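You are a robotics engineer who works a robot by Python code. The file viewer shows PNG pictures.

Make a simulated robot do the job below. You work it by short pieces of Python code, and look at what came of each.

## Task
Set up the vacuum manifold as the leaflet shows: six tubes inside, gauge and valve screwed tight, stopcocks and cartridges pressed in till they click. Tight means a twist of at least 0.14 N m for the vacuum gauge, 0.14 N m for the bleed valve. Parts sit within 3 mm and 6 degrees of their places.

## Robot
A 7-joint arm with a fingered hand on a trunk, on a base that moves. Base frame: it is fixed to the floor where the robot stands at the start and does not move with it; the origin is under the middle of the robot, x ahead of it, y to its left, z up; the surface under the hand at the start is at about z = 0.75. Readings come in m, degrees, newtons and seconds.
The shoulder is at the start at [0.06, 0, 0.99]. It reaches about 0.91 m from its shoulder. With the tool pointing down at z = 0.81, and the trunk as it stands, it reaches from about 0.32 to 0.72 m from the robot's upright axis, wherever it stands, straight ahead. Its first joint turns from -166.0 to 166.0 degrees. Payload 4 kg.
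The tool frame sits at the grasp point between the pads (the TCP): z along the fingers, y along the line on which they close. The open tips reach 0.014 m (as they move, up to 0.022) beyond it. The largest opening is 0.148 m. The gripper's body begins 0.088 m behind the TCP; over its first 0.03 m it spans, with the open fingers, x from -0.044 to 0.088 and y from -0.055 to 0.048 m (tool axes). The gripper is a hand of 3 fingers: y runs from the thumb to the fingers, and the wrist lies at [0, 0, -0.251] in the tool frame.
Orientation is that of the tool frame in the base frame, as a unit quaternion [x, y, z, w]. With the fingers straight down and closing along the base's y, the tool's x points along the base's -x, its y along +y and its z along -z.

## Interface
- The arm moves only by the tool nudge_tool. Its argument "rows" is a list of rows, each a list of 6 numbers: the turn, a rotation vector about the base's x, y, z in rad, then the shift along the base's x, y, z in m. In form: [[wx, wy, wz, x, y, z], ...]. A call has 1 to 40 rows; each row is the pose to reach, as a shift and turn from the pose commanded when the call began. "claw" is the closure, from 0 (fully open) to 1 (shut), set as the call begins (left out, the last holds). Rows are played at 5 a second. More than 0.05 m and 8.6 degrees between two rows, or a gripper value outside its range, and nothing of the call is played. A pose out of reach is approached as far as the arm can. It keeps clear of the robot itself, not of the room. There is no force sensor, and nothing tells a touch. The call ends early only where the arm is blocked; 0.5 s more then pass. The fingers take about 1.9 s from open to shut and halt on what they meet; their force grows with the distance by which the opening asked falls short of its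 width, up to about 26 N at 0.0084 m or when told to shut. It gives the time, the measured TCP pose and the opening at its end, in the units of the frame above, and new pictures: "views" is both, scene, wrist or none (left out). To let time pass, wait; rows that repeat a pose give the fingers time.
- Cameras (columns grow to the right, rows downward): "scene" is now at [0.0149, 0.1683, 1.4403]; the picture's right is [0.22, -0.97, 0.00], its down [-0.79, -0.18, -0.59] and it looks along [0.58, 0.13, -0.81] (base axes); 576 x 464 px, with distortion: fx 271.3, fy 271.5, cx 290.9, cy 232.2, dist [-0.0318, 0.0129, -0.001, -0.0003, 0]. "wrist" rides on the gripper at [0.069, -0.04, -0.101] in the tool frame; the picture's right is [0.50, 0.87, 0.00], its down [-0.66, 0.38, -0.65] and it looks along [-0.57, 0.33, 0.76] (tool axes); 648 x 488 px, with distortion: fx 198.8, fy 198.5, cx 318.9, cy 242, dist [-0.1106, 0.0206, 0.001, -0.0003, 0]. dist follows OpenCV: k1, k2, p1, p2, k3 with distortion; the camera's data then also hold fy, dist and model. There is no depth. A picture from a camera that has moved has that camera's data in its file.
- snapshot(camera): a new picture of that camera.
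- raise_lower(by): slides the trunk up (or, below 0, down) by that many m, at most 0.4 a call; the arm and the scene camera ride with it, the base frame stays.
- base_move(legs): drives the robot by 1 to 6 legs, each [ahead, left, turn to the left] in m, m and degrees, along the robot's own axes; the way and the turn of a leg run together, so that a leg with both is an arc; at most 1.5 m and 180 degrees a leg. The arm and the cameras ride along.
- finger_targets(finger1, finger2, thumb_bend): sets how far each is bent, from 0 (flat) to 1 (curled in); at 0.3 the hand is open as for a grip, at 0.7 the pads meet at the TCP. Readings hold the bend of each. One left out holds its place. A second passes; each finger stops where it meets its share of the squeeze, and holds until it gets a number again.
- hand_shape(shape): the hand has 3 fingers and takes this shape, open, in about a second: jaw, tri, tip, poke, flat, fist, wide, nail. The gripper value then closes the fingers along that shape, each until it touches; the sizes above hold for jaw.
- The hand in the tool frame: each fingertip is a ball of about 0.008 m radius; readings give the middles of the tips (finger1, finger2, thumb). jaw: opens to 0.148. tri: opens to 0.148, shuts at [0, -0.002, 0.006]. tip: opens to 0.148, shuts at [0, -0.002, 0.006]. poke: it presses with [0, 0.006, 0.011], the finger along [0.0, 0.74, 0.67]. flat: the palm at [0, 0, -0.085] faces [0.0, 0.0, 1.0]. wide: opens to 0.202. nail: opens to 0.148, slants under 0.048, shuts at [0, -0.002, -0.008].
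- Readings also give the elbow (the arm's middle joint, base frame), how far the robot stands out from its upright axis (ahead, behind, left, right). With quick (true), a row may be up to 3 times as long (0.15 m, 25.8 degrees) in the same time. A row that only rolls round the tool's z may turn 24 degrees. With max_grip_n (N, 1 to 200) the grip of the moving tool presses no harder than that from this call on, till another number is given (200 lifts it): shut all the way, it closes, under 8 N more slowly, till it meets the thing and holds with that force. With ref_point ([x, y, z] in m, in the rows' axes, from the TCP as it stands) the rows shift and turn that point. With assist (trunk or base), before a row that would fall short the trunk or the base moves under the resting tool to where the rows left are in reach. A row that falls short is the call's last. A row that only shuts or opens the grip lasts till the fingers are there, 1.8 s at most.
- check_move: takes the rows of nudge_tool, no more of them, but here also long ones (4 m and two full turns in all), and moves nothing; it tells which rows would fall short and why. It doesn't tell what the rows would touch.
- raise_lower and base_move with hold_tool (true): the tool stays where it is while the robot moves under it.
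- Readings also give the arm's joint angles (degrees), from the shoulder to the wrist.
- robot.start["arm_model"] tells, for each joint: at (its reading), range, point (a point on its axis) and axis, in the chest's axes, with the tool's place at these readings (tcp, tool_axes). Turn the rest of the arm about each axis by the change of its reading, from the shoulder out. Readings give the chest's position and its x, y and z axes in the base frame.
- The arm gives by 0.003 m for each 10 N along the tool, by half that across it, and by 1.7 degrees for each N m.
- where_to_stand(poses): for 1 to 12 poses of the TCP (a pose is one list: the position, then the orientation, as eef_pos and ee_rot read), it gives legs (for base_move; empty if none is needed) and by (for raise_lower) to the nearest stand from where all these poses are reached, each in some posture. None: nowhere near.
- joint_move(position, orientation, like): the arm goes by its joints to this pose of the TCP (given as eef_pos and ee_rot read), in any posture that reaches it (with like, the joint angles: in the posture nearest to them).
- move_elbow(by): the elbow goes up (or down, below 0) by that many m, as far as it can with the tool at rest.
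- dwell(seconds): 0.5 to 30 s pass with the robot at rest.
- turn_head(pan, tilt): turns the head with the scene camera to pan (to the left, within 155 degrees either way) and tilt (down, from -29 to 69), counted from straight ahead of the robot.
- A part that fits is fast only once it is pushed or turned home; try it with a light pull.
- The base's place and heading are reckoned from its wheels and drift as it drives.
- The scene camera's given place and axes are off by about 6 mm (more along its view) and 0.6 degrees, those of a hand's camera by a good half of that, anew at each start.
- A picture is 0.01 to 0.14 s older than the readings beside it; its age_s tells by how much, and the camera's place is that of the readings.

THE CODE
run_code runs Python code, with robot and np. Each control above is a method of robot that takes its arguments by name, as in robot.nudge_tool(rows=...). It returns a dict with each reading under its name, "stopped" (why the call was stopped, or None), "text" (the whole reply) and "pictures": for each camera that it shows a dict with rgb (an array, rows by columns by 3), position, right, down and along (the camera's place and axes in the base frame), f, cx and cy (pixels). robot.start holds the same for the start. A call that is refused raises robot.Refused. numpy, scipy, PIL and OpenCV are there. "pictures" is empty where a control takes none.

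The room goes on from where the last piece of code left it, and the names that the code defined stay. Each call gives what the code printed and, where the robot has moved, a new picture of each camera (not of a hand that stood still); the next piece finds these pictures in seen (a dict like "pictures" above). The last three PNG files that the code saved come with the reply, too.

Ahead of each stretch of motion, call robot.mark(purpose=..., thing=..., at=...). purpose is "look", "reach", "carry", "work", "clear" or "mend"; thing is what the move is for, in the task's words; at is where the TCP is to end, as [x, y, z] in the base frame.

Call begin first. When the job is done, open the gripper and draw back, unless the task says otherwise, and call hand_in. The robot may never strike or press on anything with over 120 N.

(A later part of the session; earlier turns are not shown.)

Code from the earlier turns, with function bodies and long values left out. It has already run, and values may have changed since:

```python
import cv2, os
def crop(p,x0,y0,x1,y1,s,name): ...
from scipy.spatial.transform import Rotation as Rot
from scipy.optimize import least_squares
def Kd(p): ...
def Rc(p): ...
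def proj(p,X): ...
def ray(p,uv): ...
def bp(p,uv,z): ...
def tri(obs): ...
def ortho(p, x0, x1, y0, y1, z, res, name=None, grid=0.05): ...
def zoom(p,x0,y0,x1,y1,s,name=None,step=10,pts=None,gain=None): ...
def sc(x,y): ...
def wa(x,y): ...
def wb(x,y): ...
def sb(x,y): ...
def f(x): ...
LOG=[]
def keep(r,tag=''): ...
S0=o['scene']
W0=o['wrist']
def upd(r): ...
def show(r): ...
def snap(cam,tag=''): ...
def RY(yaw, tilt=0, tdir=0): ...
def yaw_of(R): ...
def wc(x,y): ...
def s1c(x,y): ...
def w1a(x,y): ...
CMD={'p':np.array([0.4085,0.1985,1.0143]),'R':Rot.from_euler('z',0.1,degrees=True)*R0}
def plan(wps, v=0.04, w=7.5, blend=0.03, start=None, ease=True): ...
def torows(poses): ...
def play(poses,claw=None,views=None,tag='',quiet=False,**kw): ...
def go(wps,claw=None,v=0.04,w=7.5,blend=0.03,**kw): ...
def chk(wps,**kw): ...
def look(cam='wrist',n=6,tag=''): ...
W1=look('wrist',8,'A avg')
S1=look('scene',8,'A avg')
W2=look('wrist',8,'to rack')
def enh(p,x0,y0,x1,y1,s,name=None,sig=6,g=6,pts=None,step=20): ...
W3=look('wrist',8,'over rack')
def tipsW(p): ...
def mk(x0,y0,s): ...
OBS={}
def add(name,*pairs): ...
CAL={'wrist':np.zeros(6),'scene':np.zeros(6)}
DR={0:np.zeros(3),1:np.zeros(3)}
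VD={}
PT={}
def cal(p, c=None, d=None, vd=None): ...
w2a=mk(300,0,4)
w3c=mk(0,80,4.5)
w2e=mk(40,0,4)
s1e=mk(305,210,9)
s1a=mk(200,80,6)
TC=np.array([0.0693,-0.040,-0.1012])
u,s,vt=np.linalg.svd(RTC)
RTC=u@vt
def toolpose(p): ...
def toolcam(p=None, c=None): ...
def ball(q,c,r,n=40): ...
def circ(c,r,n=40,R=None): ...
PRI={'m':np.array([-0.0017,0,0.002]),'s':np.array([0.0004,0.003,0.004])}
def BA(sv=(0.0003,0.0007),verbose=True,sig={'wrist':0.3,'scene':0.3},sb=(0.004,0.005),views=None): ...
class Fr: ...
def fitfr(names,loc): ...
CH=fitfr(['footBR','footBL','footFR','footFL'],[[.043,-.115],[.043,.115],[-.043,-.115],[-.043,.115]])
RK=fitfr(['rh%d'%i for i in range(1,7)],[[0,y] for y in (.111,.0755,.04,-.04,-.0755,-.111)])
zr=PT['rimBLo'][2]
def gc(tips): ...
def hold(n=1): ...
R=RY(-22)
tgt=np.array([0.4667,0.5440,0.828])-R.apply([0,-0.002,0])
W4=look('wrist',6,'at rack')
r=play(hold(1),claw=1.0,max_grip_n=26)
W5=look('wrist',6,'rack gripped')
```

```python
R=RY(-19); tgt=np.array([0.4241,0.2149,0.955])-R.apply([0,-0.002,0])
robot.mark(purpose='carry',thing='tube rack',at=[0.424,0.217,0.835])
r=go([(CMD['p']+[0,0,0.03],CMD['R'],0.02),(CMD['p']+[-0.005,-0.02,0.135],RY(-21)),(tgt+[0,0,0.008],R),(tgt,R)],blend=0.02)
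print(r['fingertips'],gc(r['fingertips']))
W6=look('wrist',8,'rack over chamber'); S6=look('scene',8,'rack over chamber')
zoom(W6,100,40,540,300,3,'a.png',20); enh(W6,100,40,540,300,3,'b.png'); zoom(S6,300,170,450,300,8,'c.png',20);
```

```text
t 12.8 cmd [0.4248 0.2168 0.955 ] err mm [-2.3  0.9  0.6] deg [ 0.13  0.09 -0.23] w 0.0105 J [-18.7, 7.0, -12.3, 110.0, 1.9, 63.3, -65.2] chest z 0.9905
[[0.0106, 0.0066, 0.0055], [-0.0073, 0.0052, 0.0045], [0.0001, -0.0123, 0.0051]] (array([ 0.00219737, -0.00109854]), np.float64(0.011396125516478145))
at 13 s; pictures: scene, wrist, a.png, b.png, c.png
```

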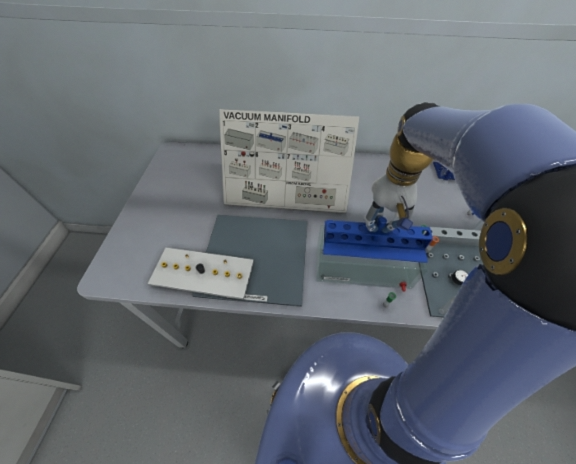

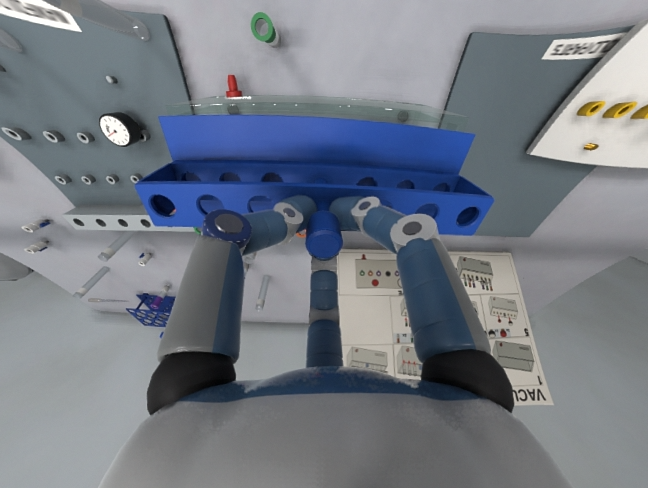

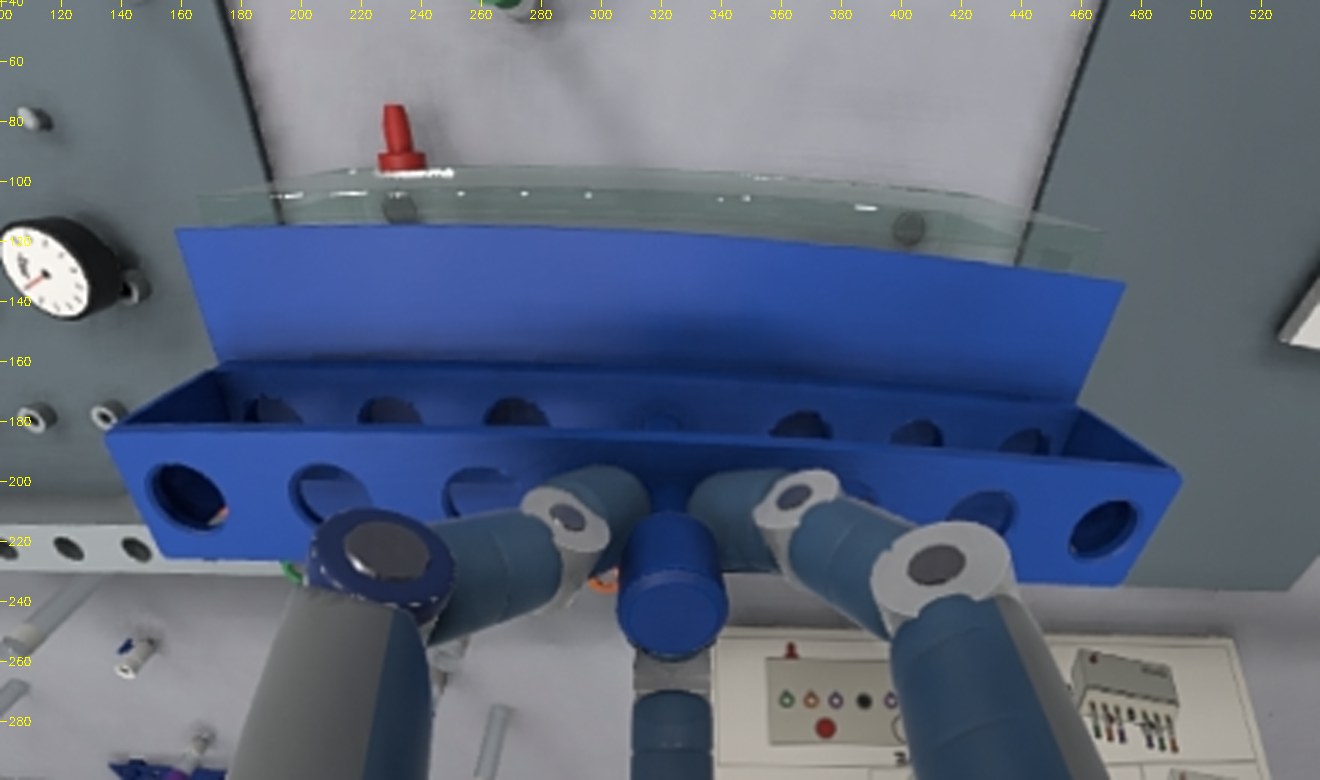

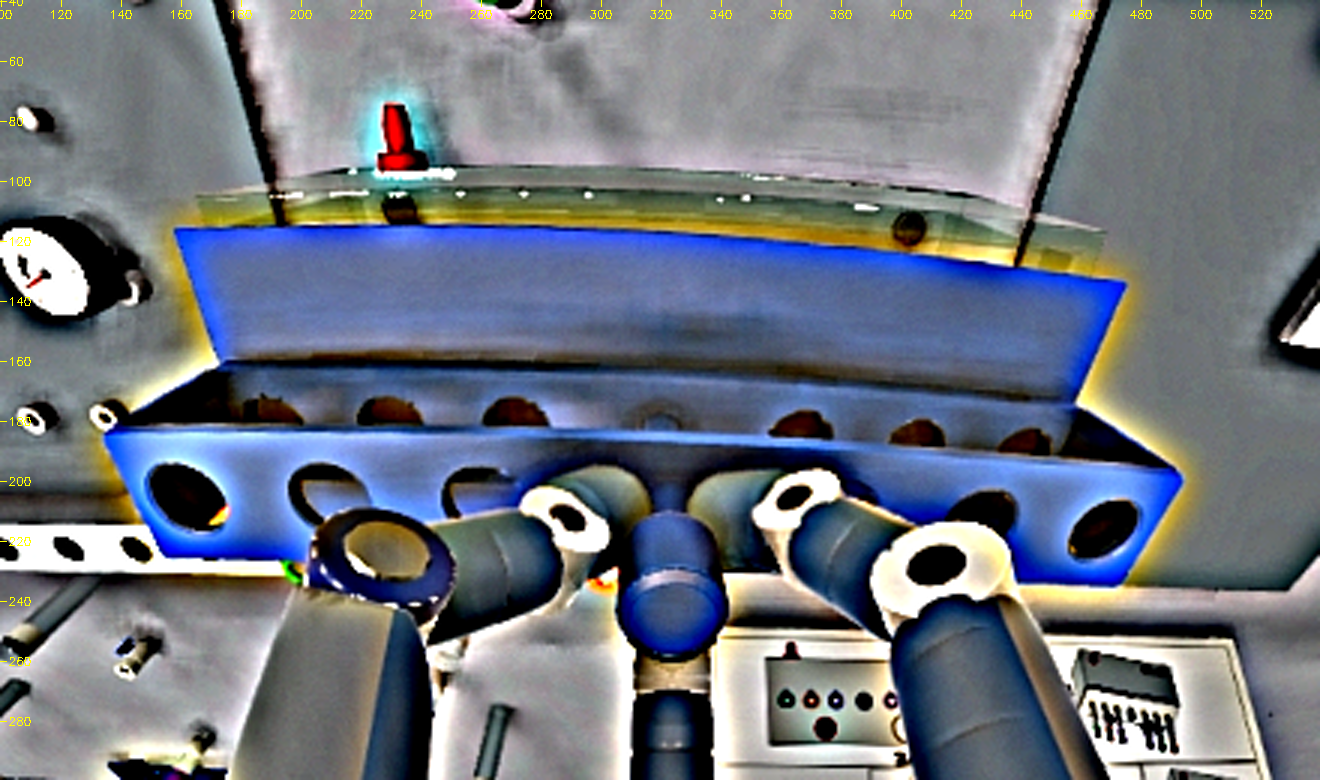

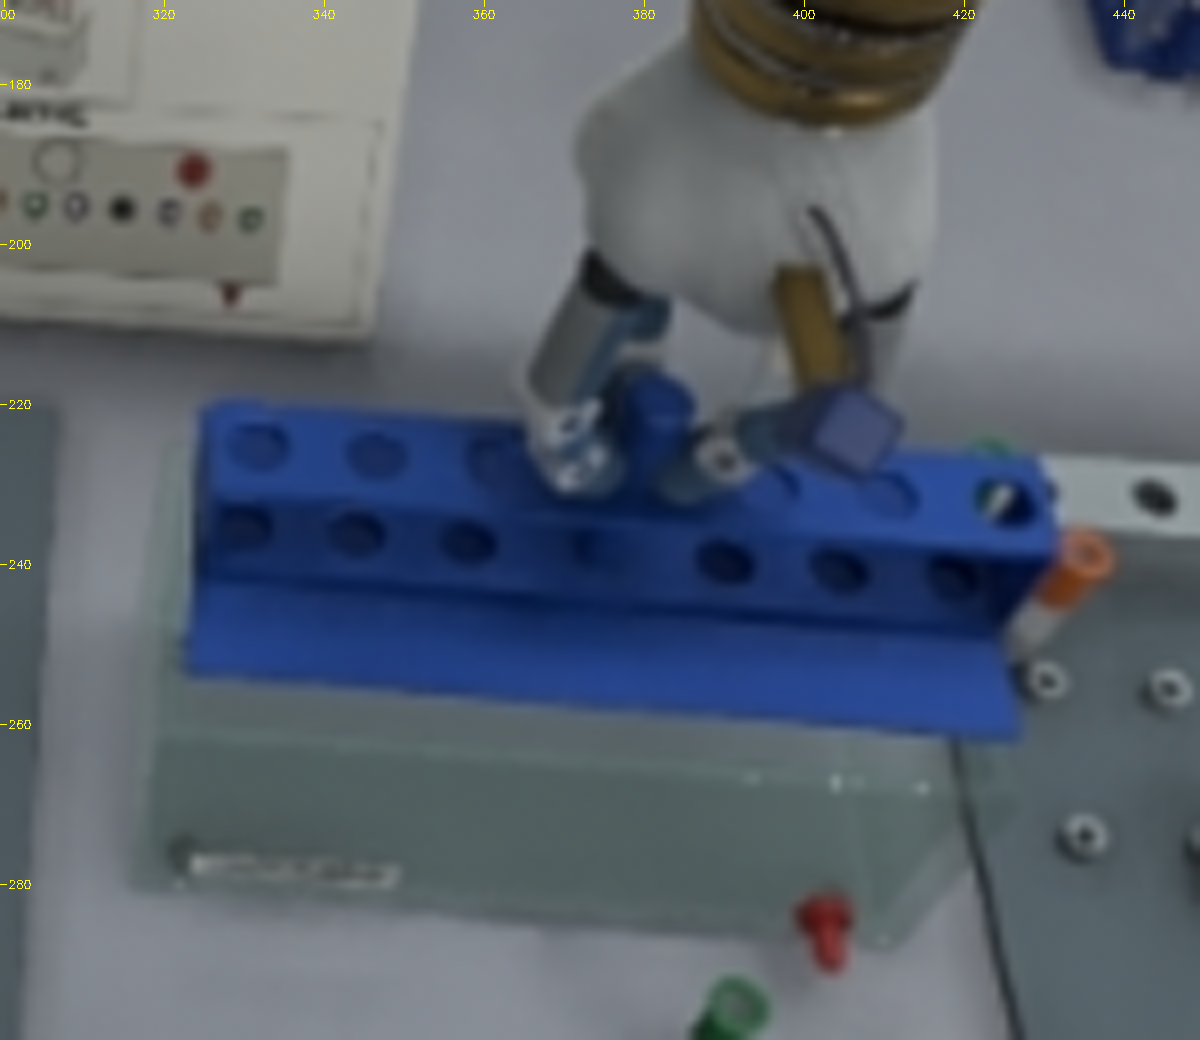

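```python
from scipy.ndimage import map_coordinates
def samp(im,uv): 
    return np.stack([map_coordinates(im[...,c],[uv[...,1],uv[...,0]],order=3,mode='nearest',prefilter=False) for c in range(im.shape[2])],-1)
from scipy.ndimage import spline_filter
_SP={}
def spl(p):
    if p['id'] not in _SP:
        if len(_SP)>30: _SP.pop(next(iter(_SP)))
        _SP[p['id']]=np.stack([spline_filter(p['rgb'][...,c].astype(float),3) for c in range(3)],-1)
    return _SP[p['id']]
def edges(p,uv,nrm,search,col=None):
    s=np.arange(-search-0.5,search+0.51,0.125); tg=np.c_[-nrm[:,1],nrm[:,0]]
    prof=sum(samp(spl(p),uv[:,None]+s[None,:,None]*nrm[:,None]+k*tg[:,None]) for k in(-0.7,0,0.7))/3
    g=prof[:,8:]-prof[:,:-8]; s=s[4:-4]
    m=np.linalg.norm(g,axis=2) if col is None else np.maximum((g*col[:,None,:]).sum(2),0)
    mm=m*np.exp(-0.5*(s/(search*1.5))**2)
    pk=np.zeros_like(m,bool); pk[:,1:-1]=(m[:,1:-1]>=m[:,2:])&(m[:,1:-1]>m[:,:-2])
    k=np.argmax(np.where(pk,mm,-1),1); i=np.arange(len(k)); ok=pk[i,k]
    return s[k],m[i,k]*ok
def seg(a,b,n):
    t=((np.arange(n)+.5)/n)[:,None]; a=np.array(a,float);b=np.array(b,float); X=a+(b-a)*t
    return X,X+(b-a)/np.linalg.norm(b-a)*1e-4
def arc(c,r,n,a0=0,a1=360):
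    t=np.radians(a0+(a1-a0)*(np.arange(n)+.5)/n); f=lambda t:np.array(c)+r*np.c_[np.cos(t),np.sin(t),0*t]
    return f(t),f(t+0.01)
def cat(L): return np.concatenate([a for a,b in L]),np.concatenate([b for a,b in L])
def fit_edges(model,x0,sd,qs,searches=(3,2,1.2,1),thr=4,sig=0.3,maskf=None,info=None):
    # model(x,q)->(X,X2) in world; qs calibrated cameras; sd prior sigmas
    x0=np.array(x0,float); x=x0.copy(); sd=np.array(sd,float)
    for sr in searches:
        M=[]
        for q in qs:
            mo=model(x,q); X,X2=mo[:2]; uv=proj(q,X); t=proj(q,X2)-uv; t/=np.linalg.norm(t,axis=1,keepdims=True)+1e-12; n=np.c_[t[:,1],-t[:,0]]
            d,m=edges(q,uv,n,sr,mo[2] if len(mo)>2 else None); H,W=q['rgb'].shape[:2]
            ok=(m>thr)&(uv[:,0]>3)&(uv[:,0]<W-4)&(uv[:,1]>3)&(uv[:,1]<H-4)
            if maskf: ok&=maskf(q,uv)
            M.append((uv+d[:,None]*n,n,ok))
        def f(z):
            y=x0+z*sd; out=[]
            for q,(u,n,ok) in zip(qs,M):
                e=((proj(q,model(y,q)[0])-u)*n).sum(1)[ok]/max(sig,sr*0.25); out.append(np.sign(e)*np.sqrt(2*np.log1p(e*e/2)))
            return np.r_[np.concatenate(out),z]
        r=least_squares(f,(x-x0)/sd,method='lm',max_nfev=400); x=x0+r.x*sd
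    cov=np.linalg.inv(r.jac.T@r.jac); 
    es=[((proj(q,model(x,q)[0])-u)*n).sum(1)[ok] for q,(u,n,ok) in zip(qs,M)]
    st=[(int(len(e)),round(float(np.median(np.abs(e))),2) if len(e) else None) for e in es]
    return x,np.sqrt(np.diag(cov))*sd,st
NRM={}
def patch(q,X,n,h,res):
    n=np.array(n,float); a=np.cross(n,[0,1,0.01]);a/=np.linalg.norm(a);b=np.cross(n,a)
    g=np.arange(-h,h+res/2,res); G=X+g[:,None,None]*a+g[None,:,None]*b
    uv=proj(q,G.reshape(-1,3)).reshape(len(g),len(g),2); return samp(spl(q),uv).astype(np.float32),a,b,uv
def pxsize(q,X,n):
    a=np.cross(n,[0,1,0.01]);a/=np.linalg.norm(a);b=np.cross(n,a); u=proj(q,[X,X+a*1e-3,X+b*1e-3]); s=np.linalg.svd(u[1:]-u[0])[1]; return 1e-3/s[1],1e-3/s[0]
def handmask(p):
    # rough mask of the hand in a wrist picture (True = hand)
    q=toolcam(p); m=np.zeros(p['rgb'].shape[:2],np.uint8); m[366:]=1
    for t,az in zip(np.array(p['tips']),(30,150,-90)):
        d=np.array([np.cos(np.radians(az)),np.sin(np.radians(az)),0]); rt=t@d
        kn=d*(0.062+(rt-0.01)*0.42)+[0,0,-0.04]; dj=t+d*(0.016-0.1*rt)+[0,0,-0.018]; b=d*0.042+[0,0,-0.085]
        for a,c in((t,dj),(dj,kn),(kn,b)):
            for s in np.linspace(0,1,8): cv2.fillConvexPoly(m,np.clip(ball(q,a+(c-a)*s,0.013,16),-3000,3000).astype(np.int32),1)
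    return m>0
def track(p,names=None,thr=0.85,srch=3,verbose=True):
    q=cal(p); got=[]; hm=handmask(p) if p['cam']=='wrist' else None
    for nm in (names or list(NRM)):
        if nm not in PT or nm in GONE: continue
        X=PT[nm]; n,h=NRM[nm]; n=np.array(n,float)
        Y=Rc(q)@(X-q['position'])
        if Y[2]<0.03 or np.hypot(*Y[:2])/Y[2]>2.1: continue
        uv=proj(q,X)[0]; H,W=q['rgb'].shape[:2]
        if not(8<uv[0]<W-8 and 8<uv[1]<H-8): continue
        if hm is not None and hm[int(uv[1]),int(uv[0])]: continue
        ps,pm=pxsize(q,X,n)
        if ps>h/1.6 or ps/pm>3: continue
        v=X-q['position']; v/=np.linalg.norm(v)
        def score(i):
            qq=cal(LOG[i]); w=X-qq['position']; w/=np.linalg.norm(w); return np.log(max(pxsize(qq,X,n)[0],ps*0.8))+1.5*np.arccos(min(1,v@w))
        cand=sorted([i for i in OBS[nm] if i!=p['id']],key=score)
        if not cand: continue
        qr=cal(LOG[cand[0]]); Xr=qr['position']; w=ray(qr,OBS[nm][cand[0]])[0]; Xr=Xr+w*((X-Xr)@n)/(w@n)
        pr=pxsize(qr,X,n)[0]; res=min(ps,pr)/4; k=int(srch*ps/res); nh=int(h/res)
        T,a,b,_=patch(qr,Xr,n,nh*res,res); I=patch(q,X,n,(nh+k)*res,res)[0]
        sg=0.55*np.sqrt(abs(ps*ps-pr*pr))/res
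        if sg>0.3:
            if ps>pr: T=cv2.GaussianBlur(T,(0,0),sg)
            else: I=cv2.GaussianBlur(I,(0,0),sg)
        C=cv2.matchTemplate(I,T,cv2.TM_CCOEFF_NORMED); i,j=np.unravel_index(C.argmax(),C.shape)
        if C[i,j]<thr or min(i,j)==0 or i==C.shape[0]-1 or j==C.shape[1]-1: continue
        di=0.5*(C[i-1,j]-C[i+1,j])/(C[i-1,j]-2*C[i,j]+C[i+1,j]); dj=0.5*(C[i,j-1]-C[i,j+1])/(C[i,j-1]-2*C[i,j]+C[i,j+1])
        Xm=X+(i+di-k)*res*a+(j+dj-k)*res*b; OBS[nm][p['id']]=proj(q,Xm)[0]; got.append(nm)
    if verbose: print('view',p['id'],'tracked',len(got))
    return got
GONE=set()
for n in PT:
    if n.startswith(('lid','mat','foot')): NRM[n]=([0,0,1],0.011)
    if n.startswith('ring'): NRM[n]=([0,0,1],0.007)
NRM['gauge']=([0,0,1],0.016)
# leaflet plane and points on it
w1l=lambda x,y:(455-(x+.5)/7-.5,385-(y+.5)/7-.5)
w2l=lambda x,y:(450-(x+.5)/4.5-.5,400-(y+.5)/4.5-.5)
add('Lknob',W1,w1l(759,804),W2,w2l(826,757),S1,s1a(692,696))
add('Lvalve',W1,w1l(842,771),W2,w2l(911,735),S1,s1a(746,666))
add('Lp3',W1,w1l(748,349),W2,w2l(857,362),S1,s1a(663,427))
add('Lp1',W1,w1l(257,284),W2,w2l(358,274),S1,s1a(279,401))
add('Lfin',W1,w1l(336,778),W2,w2l(411,707),S1,s1a(369,730))
BA(verbose=False)
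X=np.array([PT[n] for n in('Lknob','Lvalve','Lp3','Lp1','Lfin')]); u,s,vt=np.linalg.svd(X-X.mean(0)); LN=vt[2]*np.sign(vt[2][2]); LC=X.mean(0); print(LN,LC,s)
q=cal(W2); g=cv2.cvtColor(W2['rgb'],cv2.COLOR_RGB2GRAY); m=np.zeros_like(g); cv2.fillPoly(m,[np.array([[222,200],[400,258],[398,365],[240,365],[225,300],[205,240]])],255); m[280:,305:340]=0
cs=cv2.goodFeaturesToTrack(g,30,0.02,12,mask=m,blockSize=5).reshape(-1,2)
for k,uv in enumerate(cs):
    w=ray(q,uv)[0]; nm='L%d'%k; PT[nm]=q['position']+w*((LC-q['position'])@LN)/(w@LN); add(nm,W2,uv)
for n in PT:
    if n[0]=='L': NRM[n]=(LN,0.016)
# label and tray holes
for nm,p,uv,z,h in [('lab1',W2,w2a(600,50),0.752,0.016),('lab2',W0,wa(850,140),0.752,0.016),('lab3',W0,wa(610,30),0.752,0.016),('th1',W0,wa(845,740),0.772,0.011),('th2',W0,wa(761,714),0.772,0.011),('th3',W0,wa(675,688),0.772,0.011),('th4',W0,wa(587,661),0.772,0.011)]:
    PT[nm]=bp(cal(p),uv,z)[0]; add(nm,p,uv); NRM[nm]=([0,0,1],h)
for p in (W1,W3,W4,W6,W0,S0,S1,S6): track(p,[n for n in NRM if p['id'] not in OBS[n]],srch=4 if p['cam']=='wrist' else 2.5)
bad=BA()
```

```text
cost 200.8 dof 191 wrist ([-1.66, 2.16, 9.59], [-0.026, -0.267, 0.507]) sd ([0.39, 2.37, 2.83], [0.158, 0.086, 0.145]) scene ([-1.15, -7.23, -10.63], [-0.409, 0.314, -0.289])
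drift {0: ([-1.8, -2.1], -0.02)}
bad [('leafBR', 1, [0.7, -1.2]), ('botBLo', 6, [0.4, 1.3])]
[-0.85698863 -0.11485181  0.50237391] [0.64521515 0.47971692 0.84012788] [0.23615347 0.15998072 0.00038196]
view 4 tracked 28
view 8 tracked 5
view 10 tracked 5
view 12 tracked 16
view 1 tracked 21
view 0 tracked 40
view 5 tracked 34
view 13 tracked 49
cost 352.2 dof 552 wrist ([-1.99, 2.43, 9.22], [-0.328, -0.295, 0.015]) sd ([0.38, 2.18, 2.61], [0.113, 0.06, 0.1]) scene ([0.9, -3.48, -9.4], [0.01, 0.278, -0.675])
drift {0: ([-0.1, -1.7], 0.01)}
0 scene 70 rms 0.23 ([-0.16, 0.02, 0.18], [0.022, 0.012, 0.005])
1 wrist 47 rms 0.24 ([0.16, -0.03, 0.13], [-0.043, -0.005, -0.01])
4 wrist 59 rms 0.17 ([0.71, -0.0, 0.02], [0.053, -0.078, -0.075])
5 scene 68 rms 0.33 ([0.08, -0.02, -0.12], [-0.013, -0.008, -0.002])
6 wrist 57 rms 0.24 ([-0.4, 0.29, 0.79], [0.027, -0.006, 0.071])
8 wrist 19 rms 0.15 ([0.2, 0.05, -0.18], [0.01, 0.004, -0.009])
10 wrist 5 rms 0.12 ([0.1, -0.38, -0.17], [-0.011, 0.003, 0.01])
12 wrist 16 rms 0.15 ([-0.77, 0.08, -0.61], [-0.006, 0.083, 0.011])
13 scene 49 rms 0.34 ([0.08, -0.0, -0.04], [-0.011, -0.004, -0.002])
bad [('th2', 0, [-1.2, 0.6]), ('matBR', 1, [-0.6, 1.4]), ('th2', 5, [-3.1, 0.3]), ('lidFR', 6, [-0.8, -1.5]), ('th2', 13, [-3.1, 0.2])]
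at 13 s; pictures: none, as the robot has not moved
```

```python
for nm,i,e in bad: OBS[nm].pop(i,None)
for p in (W1,W2,W3,W4,W5,W6):
    tp,tR=toolpose(p); print(p['id'],'cam-cmd',((tp-p['cmd'][0])*1000).round(1),'eef-cmd',((p['eef']-p['cmd'][0])*1000).round(1),'VD',(VD.get(p['id'],np.zeros(6))[:3]*1000).round(1),'rot',np.degrees((tR*p['cmd'][1].inv()).as_rotvec()).round(2),np.degrees((Rot.from_quat(p['q'])*p['cmd'][1].inv()).as_rotvec()).round(2))
BA(sv=(0.0006,0.001),verbose=False)
def nohand(q,uv):
    if q['cam']!='wrist': return np.ones(len(uv),bool)
    if 'hm' not in LOG[q['id']]: LOG[q['id']]['hm']=handmask(q)
    hm=LOG[q['id']]['hm']; u=np.clip(uv.astype(int),0,[hm.shape[1]-1,hm.shape[0]-1]); return ~hm[u[:,1],u[:,0]]
def rack_local(g):
    bx,by,bz,tx,tz,hr,h1,h2,h3,kz,kr=g
    L=[seg([-bx,-by,bz],[-bx,by,bz],30),seg([-bx,-by,bz],[-0.022,-by,bz],8),seg([-bx,by,bz],[-0.022,by,bz],8),
       seg([tx,-by,tz],[tx,-0.07,tz],8),seg([tx,by,tz],[tx,0.07,tz],8),seg([-tx,-by,tz],[tx,-by,tz],8),seg([-tx,by,tz],[tx,by,tz],8),seg([-tx,-by,tz],[-tx,by,tz],30)]
    for y in(h1,-h1,h2,-h2,h3,-h3): L.append(arc([0,y,tz],hr,16))
    L.append(arc([0,0,kz],kr,12,-70,70))
    return cat(L)
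def posed(x,XX,piv=np.zeros(3)):
    R=Rot.from_euler('z',x[5],degrees=True)*Rot.from_rotvec(np.radians([x[3],x[4],0]))
    return tuple(R.apply(X-piv)+piv+x[:3] for X in XX)
RK=fitfr(['rh%d'%i for i in range(1,7)],[[0,y] for y in (.111,.0755,.04,-.04,-.0755,-.111)]); zt=np.mean([PT['rh%d'%i][2] for i in range(1,7)])
g0=[0.051,0.126,-0.051,0.0175,0,0.009,0.111,0.0755,0.04,0.037,0.0095]
x0=np.r_[RK.c[:2],zt,0,0,RK.yaw,g0]
x,sd,st=fit_edges(lambda x,q:posed(x,rack_local(x[6:])),x0,[.002,.002,.003,.01,.01,1,.002,.002,.003,.002,1e-6,.001,.001,.001,.001,.003,.001],[cal(W2),cal(W3),cal(W4)],maskf=nohand)
print(x.round(4),sd.round(4),st); RG=x[6:]; RX0=x[:6]
q=cal(W4); zoom(W4,100,90,540,270,3,'a.png',20,pts=proj(q,posed(x,rack_local(RG))[0]))
x0=np.r_[0.424,0.215,x[2]+0.127,0,0,7.0]
w6a=mk(100,40,3); s6c=mk(300,170,8); q6=cal(W6)
L3=np.array([[-RG[0],-RG[1],RG[2]],[-RG[0],RG[1],RG[2]],[0,-RG[6],0],[0,RG[6],0],[0,0,RG[9]]]); U=np.array([w6a(175,229),w6a(1127,283),w6a(188,497),w6a(1104,528),w6a(673,617)])
x0=least_squares(lambda x:(proj(q6,posed(x,[L3])[0])-U).ravel(),x0).x; print(x0.round(4))
x,sd,st=fit_edges(lambda x,q:posed(x,rack_local(RG)),x0,[.003]*3+[2]*3,[q6],maskf=nohand); print('wrist',x.round(4),sd.round(4),st); RX=x
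x2,sd,st=fit_edges(lambda x,q:posed(x,rack_local(RG)),x,[.003]*3+[2]*3,[q6,cal(S6)],searches=(1.2,1),maskf=nohand); print('both',x2.round(4),sd.round(4),st)
zoom(W6,100,90,540,270,3,'b.png',20,pts=proj(q6,posed(x,rack_local(RG))[0]))
zoom(S6,310,205,440,275,9,'c.png',20,pts=proj(cal(S6),posed(x,rack_local(RG))[0]))
CH=fitfr(['footBR','footBL','footFR','footFL'],[[.043,-.115],[.043,.115],[-.043,-.115],[-.043,.115]]); print(CH.c,CH.yaw,CH.l(PT['rimBLo']),[PT[n][2].round(4) for n in ['footBR','footBL','footFR','footFL']])
```

```text
4 cam-cmd [-0.7 -0.  -0. ] eef-cmd [-0.3 -0.7 -0.2] VD [ 0.7 -0.   0. ] rot [-0.09 -0.05 -0.23] [ 0.   -0.11 -0.33]
6 cam-cmd [-0.  -1.2 -1.5] eef-cmd [-1.4 -0.2 -1.3] VD [-0.4  0.3  0.8] rot [-0.11  0.06 -0.22] [-0.11  0.   -0.23]
8 cam-cmd [ 0.7  0.4 -0.3] eef-cmd [ 1.1  0.2 -0.7] VD [ 0.2  0.1 -0.2] rot [ 0.01 -0.15 -0.3 ] [-0.13 -0.09 -0.37]
10 cam-cmd [ 1.5 -0.4  0.5] eef-cmd [ 1.3 -1.6  0.7] VD [ 0.1 -0.4 -0.2] rot [-0.05 -0.12 -0.35] [-0.13 -0.09 -0.26]
11 cam-cmd [0.9 0.4 0.4] eef-cmd [ 0.3 -0.2  2.2] VD [0. 0. 0.] rot [-0.07 -0.13 -0.25] [-0.13 -0.09 -0.26]
12 cam-cmd [-0.1  1.   2.4] eef-cmd [-2.3  0.9  0.6] VD [-0.8  0.1 -0.6] rot [ 0.23 -0.02 -0.35] [ 0.13  0.09 -0.23]
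cost 218.9 dof 543 wrist ([-1.84, 1.9, 8.32], [-0.259, -0.224, 0.096]) sd ([0.39, 2.32, 2.8], [0.141, 0.091, 0.131]) scene ([0.93, -3.13, -10.46], [-0.032, 0.247, -0.609])
drift {0: ([-0.1, -1.5], 0.01)}
bad []
[ 4.6690e-01  5.4360e-01  8.0760e-01 -2.1000e-03  0.0000e+00  8.5547e+00
  5.0400e-02  1.2460e-01 -4.7500e-02  1.7800e-02 -0.0000e+00  9.0000e-03
  1.1010e-01  7.5300e-02  3.9900e-02  3.9500e-02  8.5000e-03] [0.0001 0.     0.0001 0.0097 0.01   0.0195 0.0001 0.0001 0.0002 0.0001
 0.     0.     0.0001 0.0001 0.0001 0.0003 0.0002] [(197, 0.24), (142, 0.2), (53, 0.13)]
[ 0.421   0.2167  0.9369 -1.1483 -2.6547  7.3367]
wrist [ 0.4211  0.2169  0.9366 -1.348  -2.0641  7.24  ] [1.000e-04 3.000e-04 1.000e-04 1.218e-01 9.540e-02 4.000e-02] [(85, 0.14)]
both [ 0.4212  0.2161  0.9368 -1.0474 -2.1076  7.3228] [0.0001 0.0001 0.0001 0.0566 0.0903 0.0302] [(82, 0.16), (197, 0.37)]
[0.42610564 0.21463756 0.        ] 8.393344715054535 [0.05924537 0.13502124 0.85882094] [np.float64(0.7486), np.float64(0.7484), np.float64(0.7501), np.float64(0.7463)]
at 13 s; pictures: a.png, b.png, c.png
```

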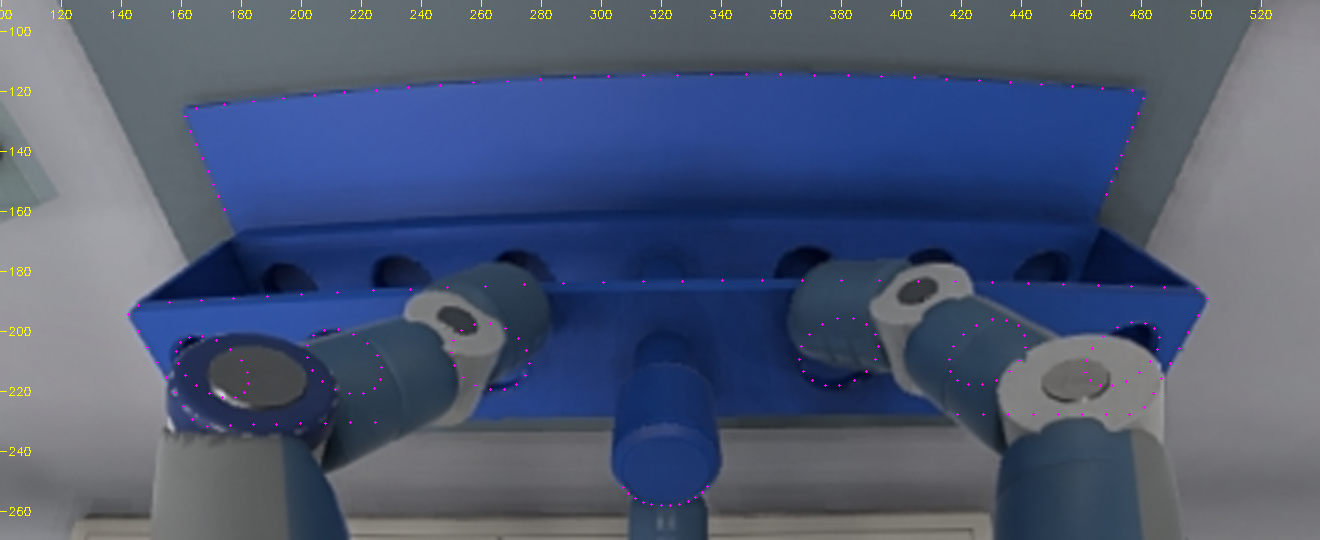

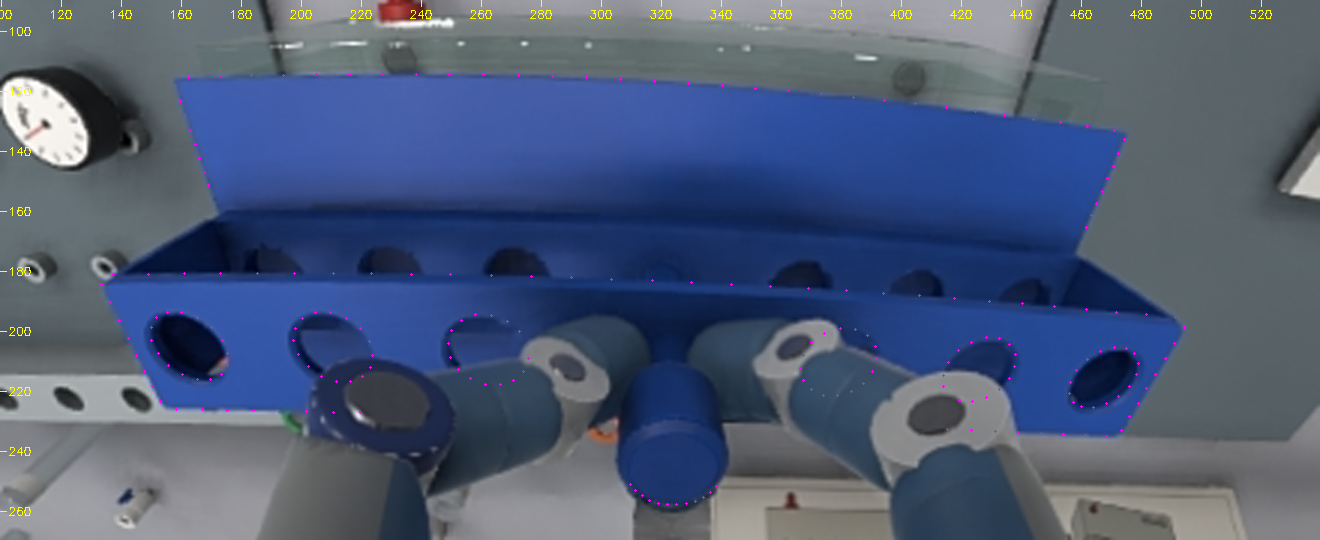

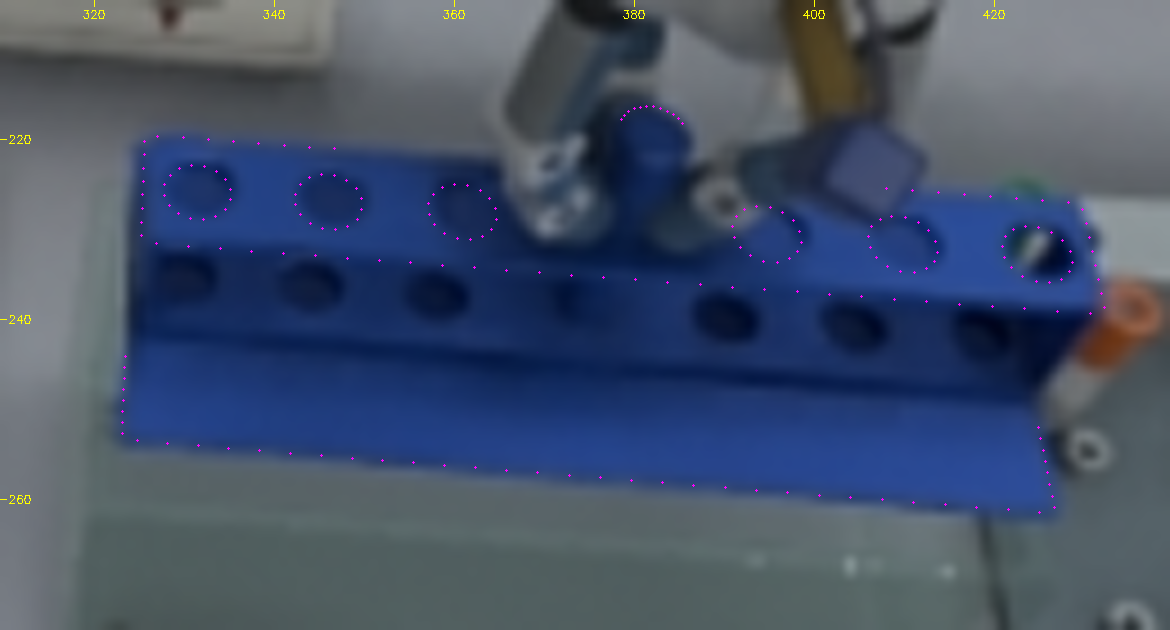

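```python
def rect(hx,hy,z,n=(14,30),sides='FBLR'):
    L=[]
    if 'F' in sides: L.append(seg([-hx,-hy,z],[-hx,hy,z],n[1]))
    if 'B' in sides: L.append(seg([hx,-hy,z],[hx,hy,z],n[1]))
    if 'L' in sides: L.append(seg([-hx,hy,z],[hx,hy,z],n[0]))
    if 'R' in sides: L.append(seg([-hx,-hy,z],[hx,-hy,z],n[0]))
    return L
def chm(x,q):
    hx,hy,zr,zb,t=x[3:8]
    if q['id']==W1['id']: L=rect(hx,hy,zr,sides='BL')+rect(hx-t,hy-t,zr,sides='FBL')+rect(hx,hy,zb,sides='FB')
    elif q['id']==W2['id']: L=rect(hx,hy,zr,sides='B')+rect(hx-t,hy-t,zr,sides='BL')+rect(hx,hy,zb,sides='LR')
    elif q['id']==W6['id']: L=[seg([-hx,-hy,zr],[-hx,-0.115,zr],4),seg([-hx,0.115,zr],[-hx,hy,zr],4),seg([-hx,hy,zr],[-hx+0.008,hy,zr],3),seg([-hx,-hy,zr],[-hx+0.006,-hy,zr],3)]+rect(hx,hy,zb,sides='F')
    else: L=rect(hx,hy,zr,sides='BR')+rect(hx,hy,zb,sides='R')
    F=Fr(*x[:3]); return tuple(F.w(X) for X in cat(L))
qs=[cal(W1),cal(W2),cal(W6),cal(W0)]
x,sd,st=fit_edges(chm,[*CH.c[:2],CH.yaw,0.06,0.135,0.859,0.752,0.008],[.001,.001,.3,.001,.001,.002,.002,.001],qs,searches=(1.5,1.2,1),thr=1.5,maskf=nohand)
print(x.round(4),sd.round(4),st); CX=x
enh(W1,215,55,465,265,5,'a.png',pts=proj(qs[0],chm(x,qs[0])[0]))
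enh(W2,40,0,360,170,4,'b.png',pts=proj(qs[1],chm(x,qs[1])[0]))
enh(W6,150,80,490,150,4,'c.png',pts=proj(qs[2],chm(x,qs[2])[0]));
```

```text
[4.2620e-01 2.1440e-01 8.4084e+00 6.0300e-02 1.3490e-01 8.5740e-01
 7.5020e-01 8.1000e-03] [0.     0.0001 0.0204 0.     0.0001 0.0001 0.0003 0.0001] [(170, 0.22), (77, 0.14), (44, 0.16), (55, 0.22)]
at 13 s; pictures: a.png, b.png, c.png
```

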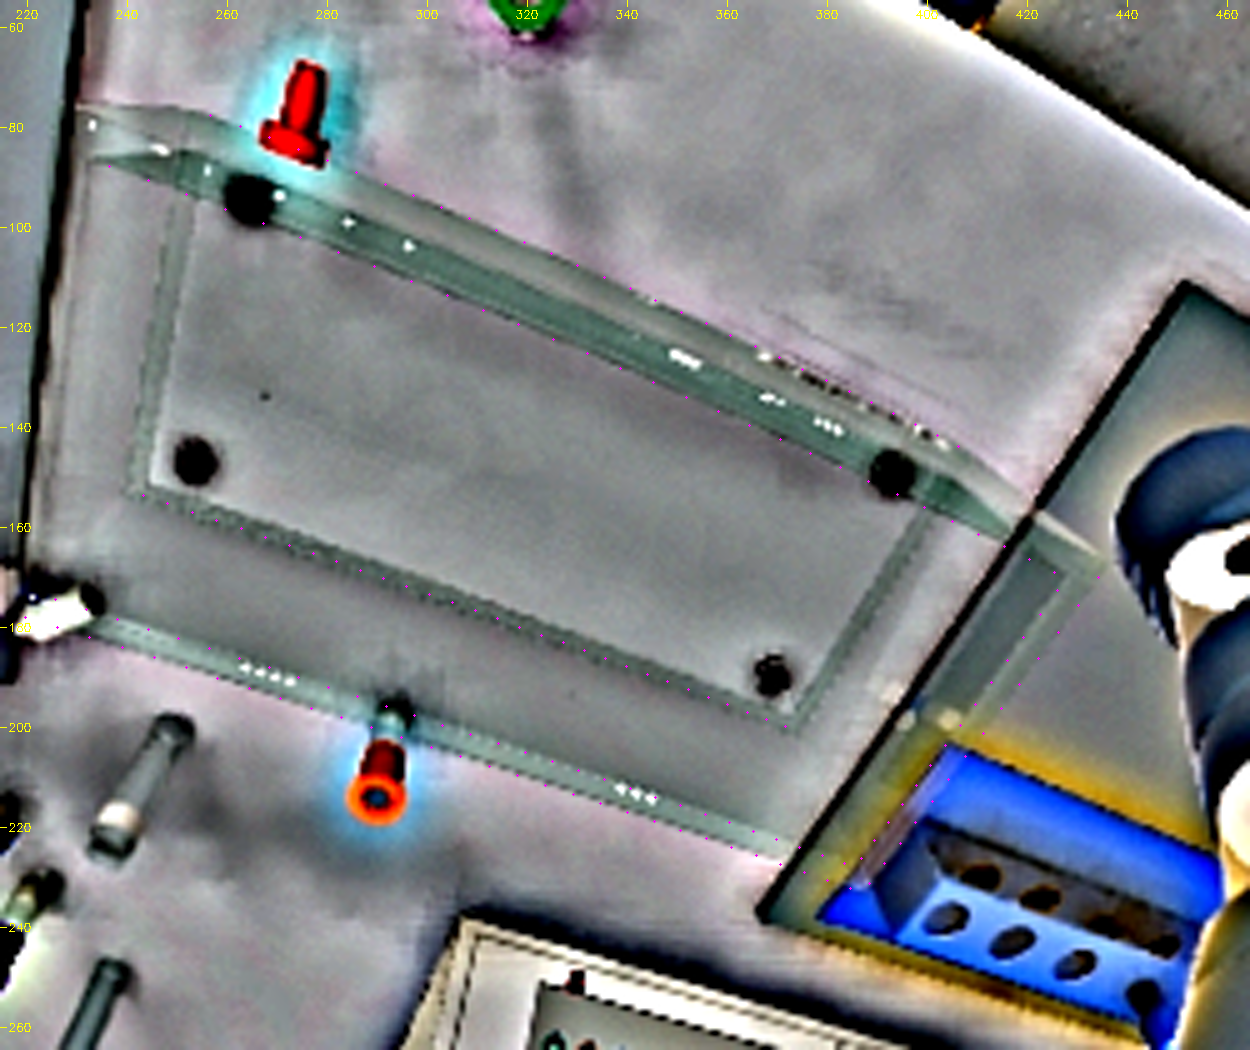

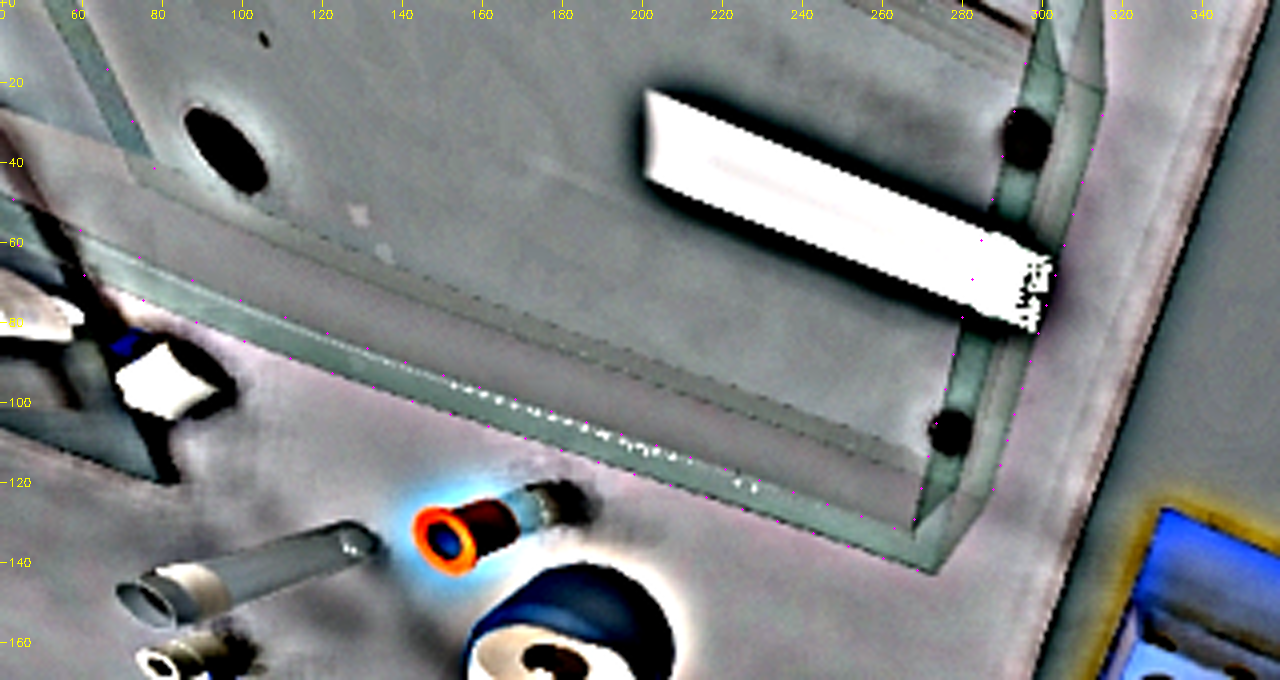

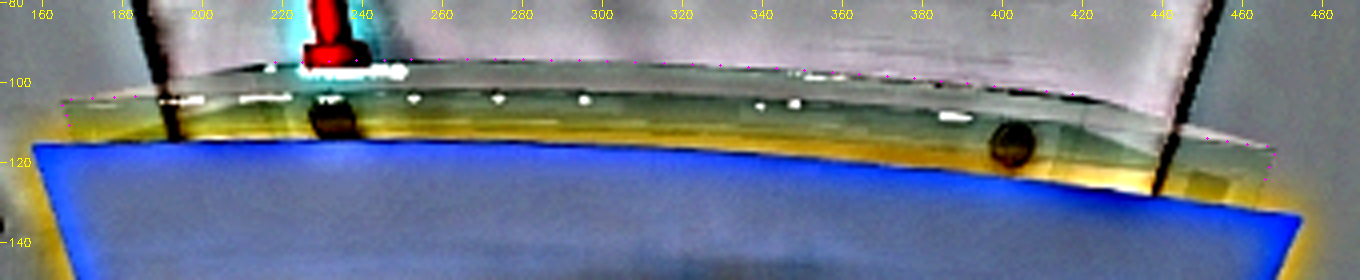

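```python
CH=Fr(*CX[:3])
def R6(x): return Rot.from_euler('z',x[5],degrees=True)*Rot.from_rotvec(np.radians([x[3],x[4],0]))
def regoal(cur,des):
    dR=R6(des)*R6(cur).inv(); return np.array(des[:3])+dR.apply(CMD['p']-cur[:3]),dR*CMD['R']
cur=(RX+x2)/2; des=np.r_[CH.c[:2],0.9195,0,0,CH.yaw]
p,R=regoal(cur,des); print(p)
go([(p,R)],v=0.012)
W7=look('wrist',8,'rack at rim'); track(W7); bad=BA(sv=(0.0006,0.001),verbose=W7['id'])
q=cal(W7)
x,sd,st=fit_edges(lambda x,q:posed(x,rack_local(RG)),des,[.003]*3+[2]*3,[q],maskf=nohand); print('wrist',x.round(4),sd.round(4),st); RX=x
print('base centre in chamber',CH.l(posed(x,[np.array([[0,0,-0.055]])])[0]).round(4))
enh(W7,130,70,520,170,3.5,'a.png',pts=proj(q,CH.w(cat(rect(0.0603,0.135,0.8574,sides='FLR'))[0])));
```

```text
[0.43045862 0.21443255 0.9376579 ]
t 13.8 cmd [0.4305 0.2144 0.9377] err mm [-0.4 -1.   2.1] deg [-0.04  0.18 -0.2 ] w 0.0105 J [-17.2, 10.7, -12.4, 108.5, 3.9, 63.3, -69.0] chest z 0.9905
view 14 tracked 19
cost 242.3 dof 581 wrist ([-1.83, 1.54, 7.97], [-0.244, -0.217, 0.131]) sd ([0.39, 2.23, 2.77], [0.137, 0.084, 0.12]) scene ([1.13, -2.95, -11.05], [-0.057, 0.23, -0.582])
drift {0: ([-0.2, -1.7], 0.01)}
14 wrist 19 rms 0.33 ([0.04, 0.19, 0.58], [0.028, -0.007, -0.035])
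bad [('footFL', 14, [-0.2, 1.9])]
wrist [ 0.4276  0.2142  0.9193 -0.3197 -0.1145  8.8719] [1.000e-04 2.000e-04 1.000e-04 1.076e-01 8.840e-02 3.800e-02] [(88, 0.13)]
base centre in chamber [[ 1.500e-03 -7.000e-04  8.643e-01]]
at 14 s; pictures: scene, wrist, a.png
```

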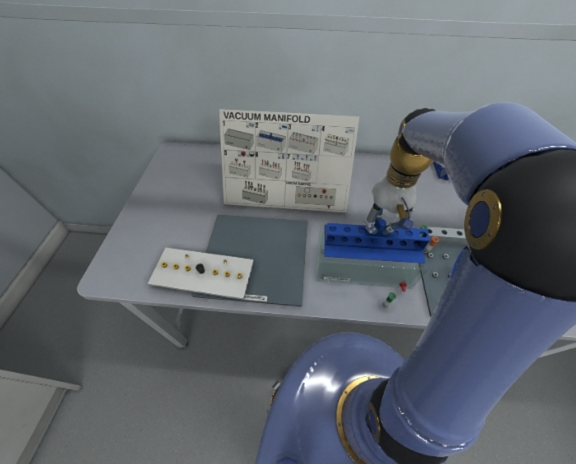

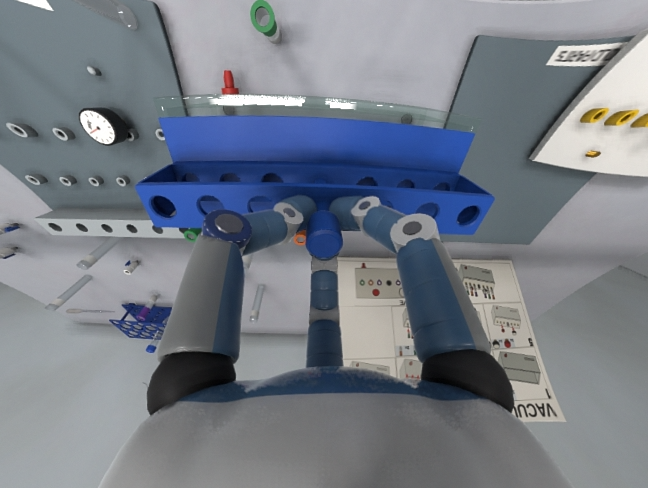

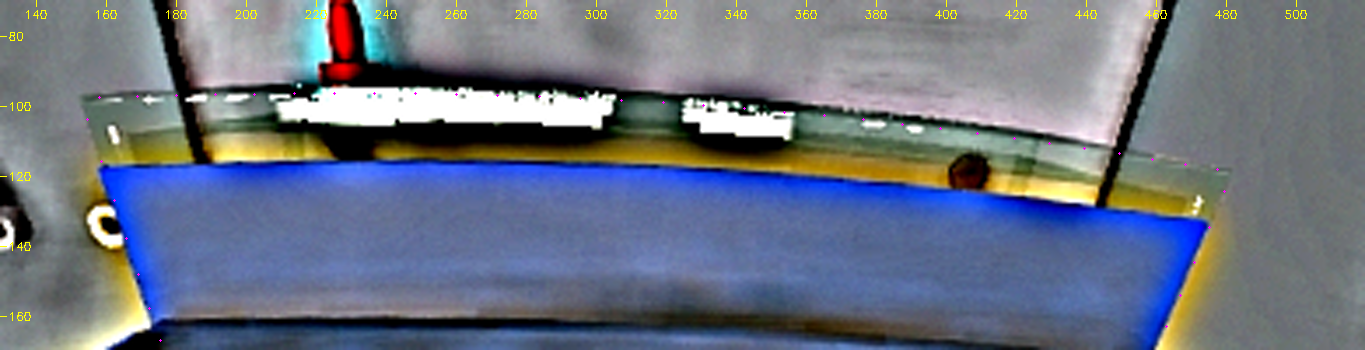

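```python
OBS['footFL'].pop(14,None)
des=np.r_[CH.c[:2],0.917,0,0,CH.yaw]; p,R=regoal(RX,des)
go([(p,R),(p+[0,0,-0.022],R)],v=0.007,blend=0)
W8=look('wrist',6,'rack in rim'); track(W8); bad=BA(sv=(0.0006,0.001),verbose=W8['id'])
q=cal(W8); des[2]-=0.022
x,sd,st=fit_edges(lambda x,q:posed(x,rack_local(RG)),des,[.003]*3+[2]*3,[q],maskf=nohand); print('wrist',x.round(4),sd.round(4),st); RX=x
print('base centre in chamber',CH.l(posed(x,[np.array([[0,0,-0.055]])])[0]).round(4))
enh(W8,110,60,540,170,3.2,'a.png',pts=proj(q,CH.w(cat(rect(0.0603,0.135,0.8574,sides='FLR'))[0])));
```

```text
t 14.9 cmd [0.4291 0.2145 0.9133] err mm [0.9 0.2 1.8] deg [-0.14 -0.12 -0.31] w 0.0105 J [-16.9, 12.3, -12.2, 111.3, 4.4, 59.0, -69.0] chest z 0.9905
view 15 tracked 16
cost 231.5 dof 611 wrist ([-1.82, 1.96, 8.02], [-0.248, -0.246, 0.14]) sd ([0.39, 2.18, 2.76], [0.133, 0.081, 0.113]) scene ([0.87, -3.21, -10.81], [-0.044, 0.252, -0.573])
drift {0: ([-0.3, -1.7], 0.02)}
15 wrist 16 rms 0.08 ([0.29, -0.35, 0.01], [-0.011, 0.005, -0.042])
bad []
wrist [ 0.4263  0.2141  0.8947 -0.0709 -0.0712  8.5794] [1.000e-04 3.000e-04 1.000e-04 1.478e-01 9.170e-02 4.420e-02] [(85, 0.14)]
base centre in chamber [[ 1.000e-04 -4.000e-04  8.397e-01]]
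at 15 s; pictures: scene, wrist, a.png
```

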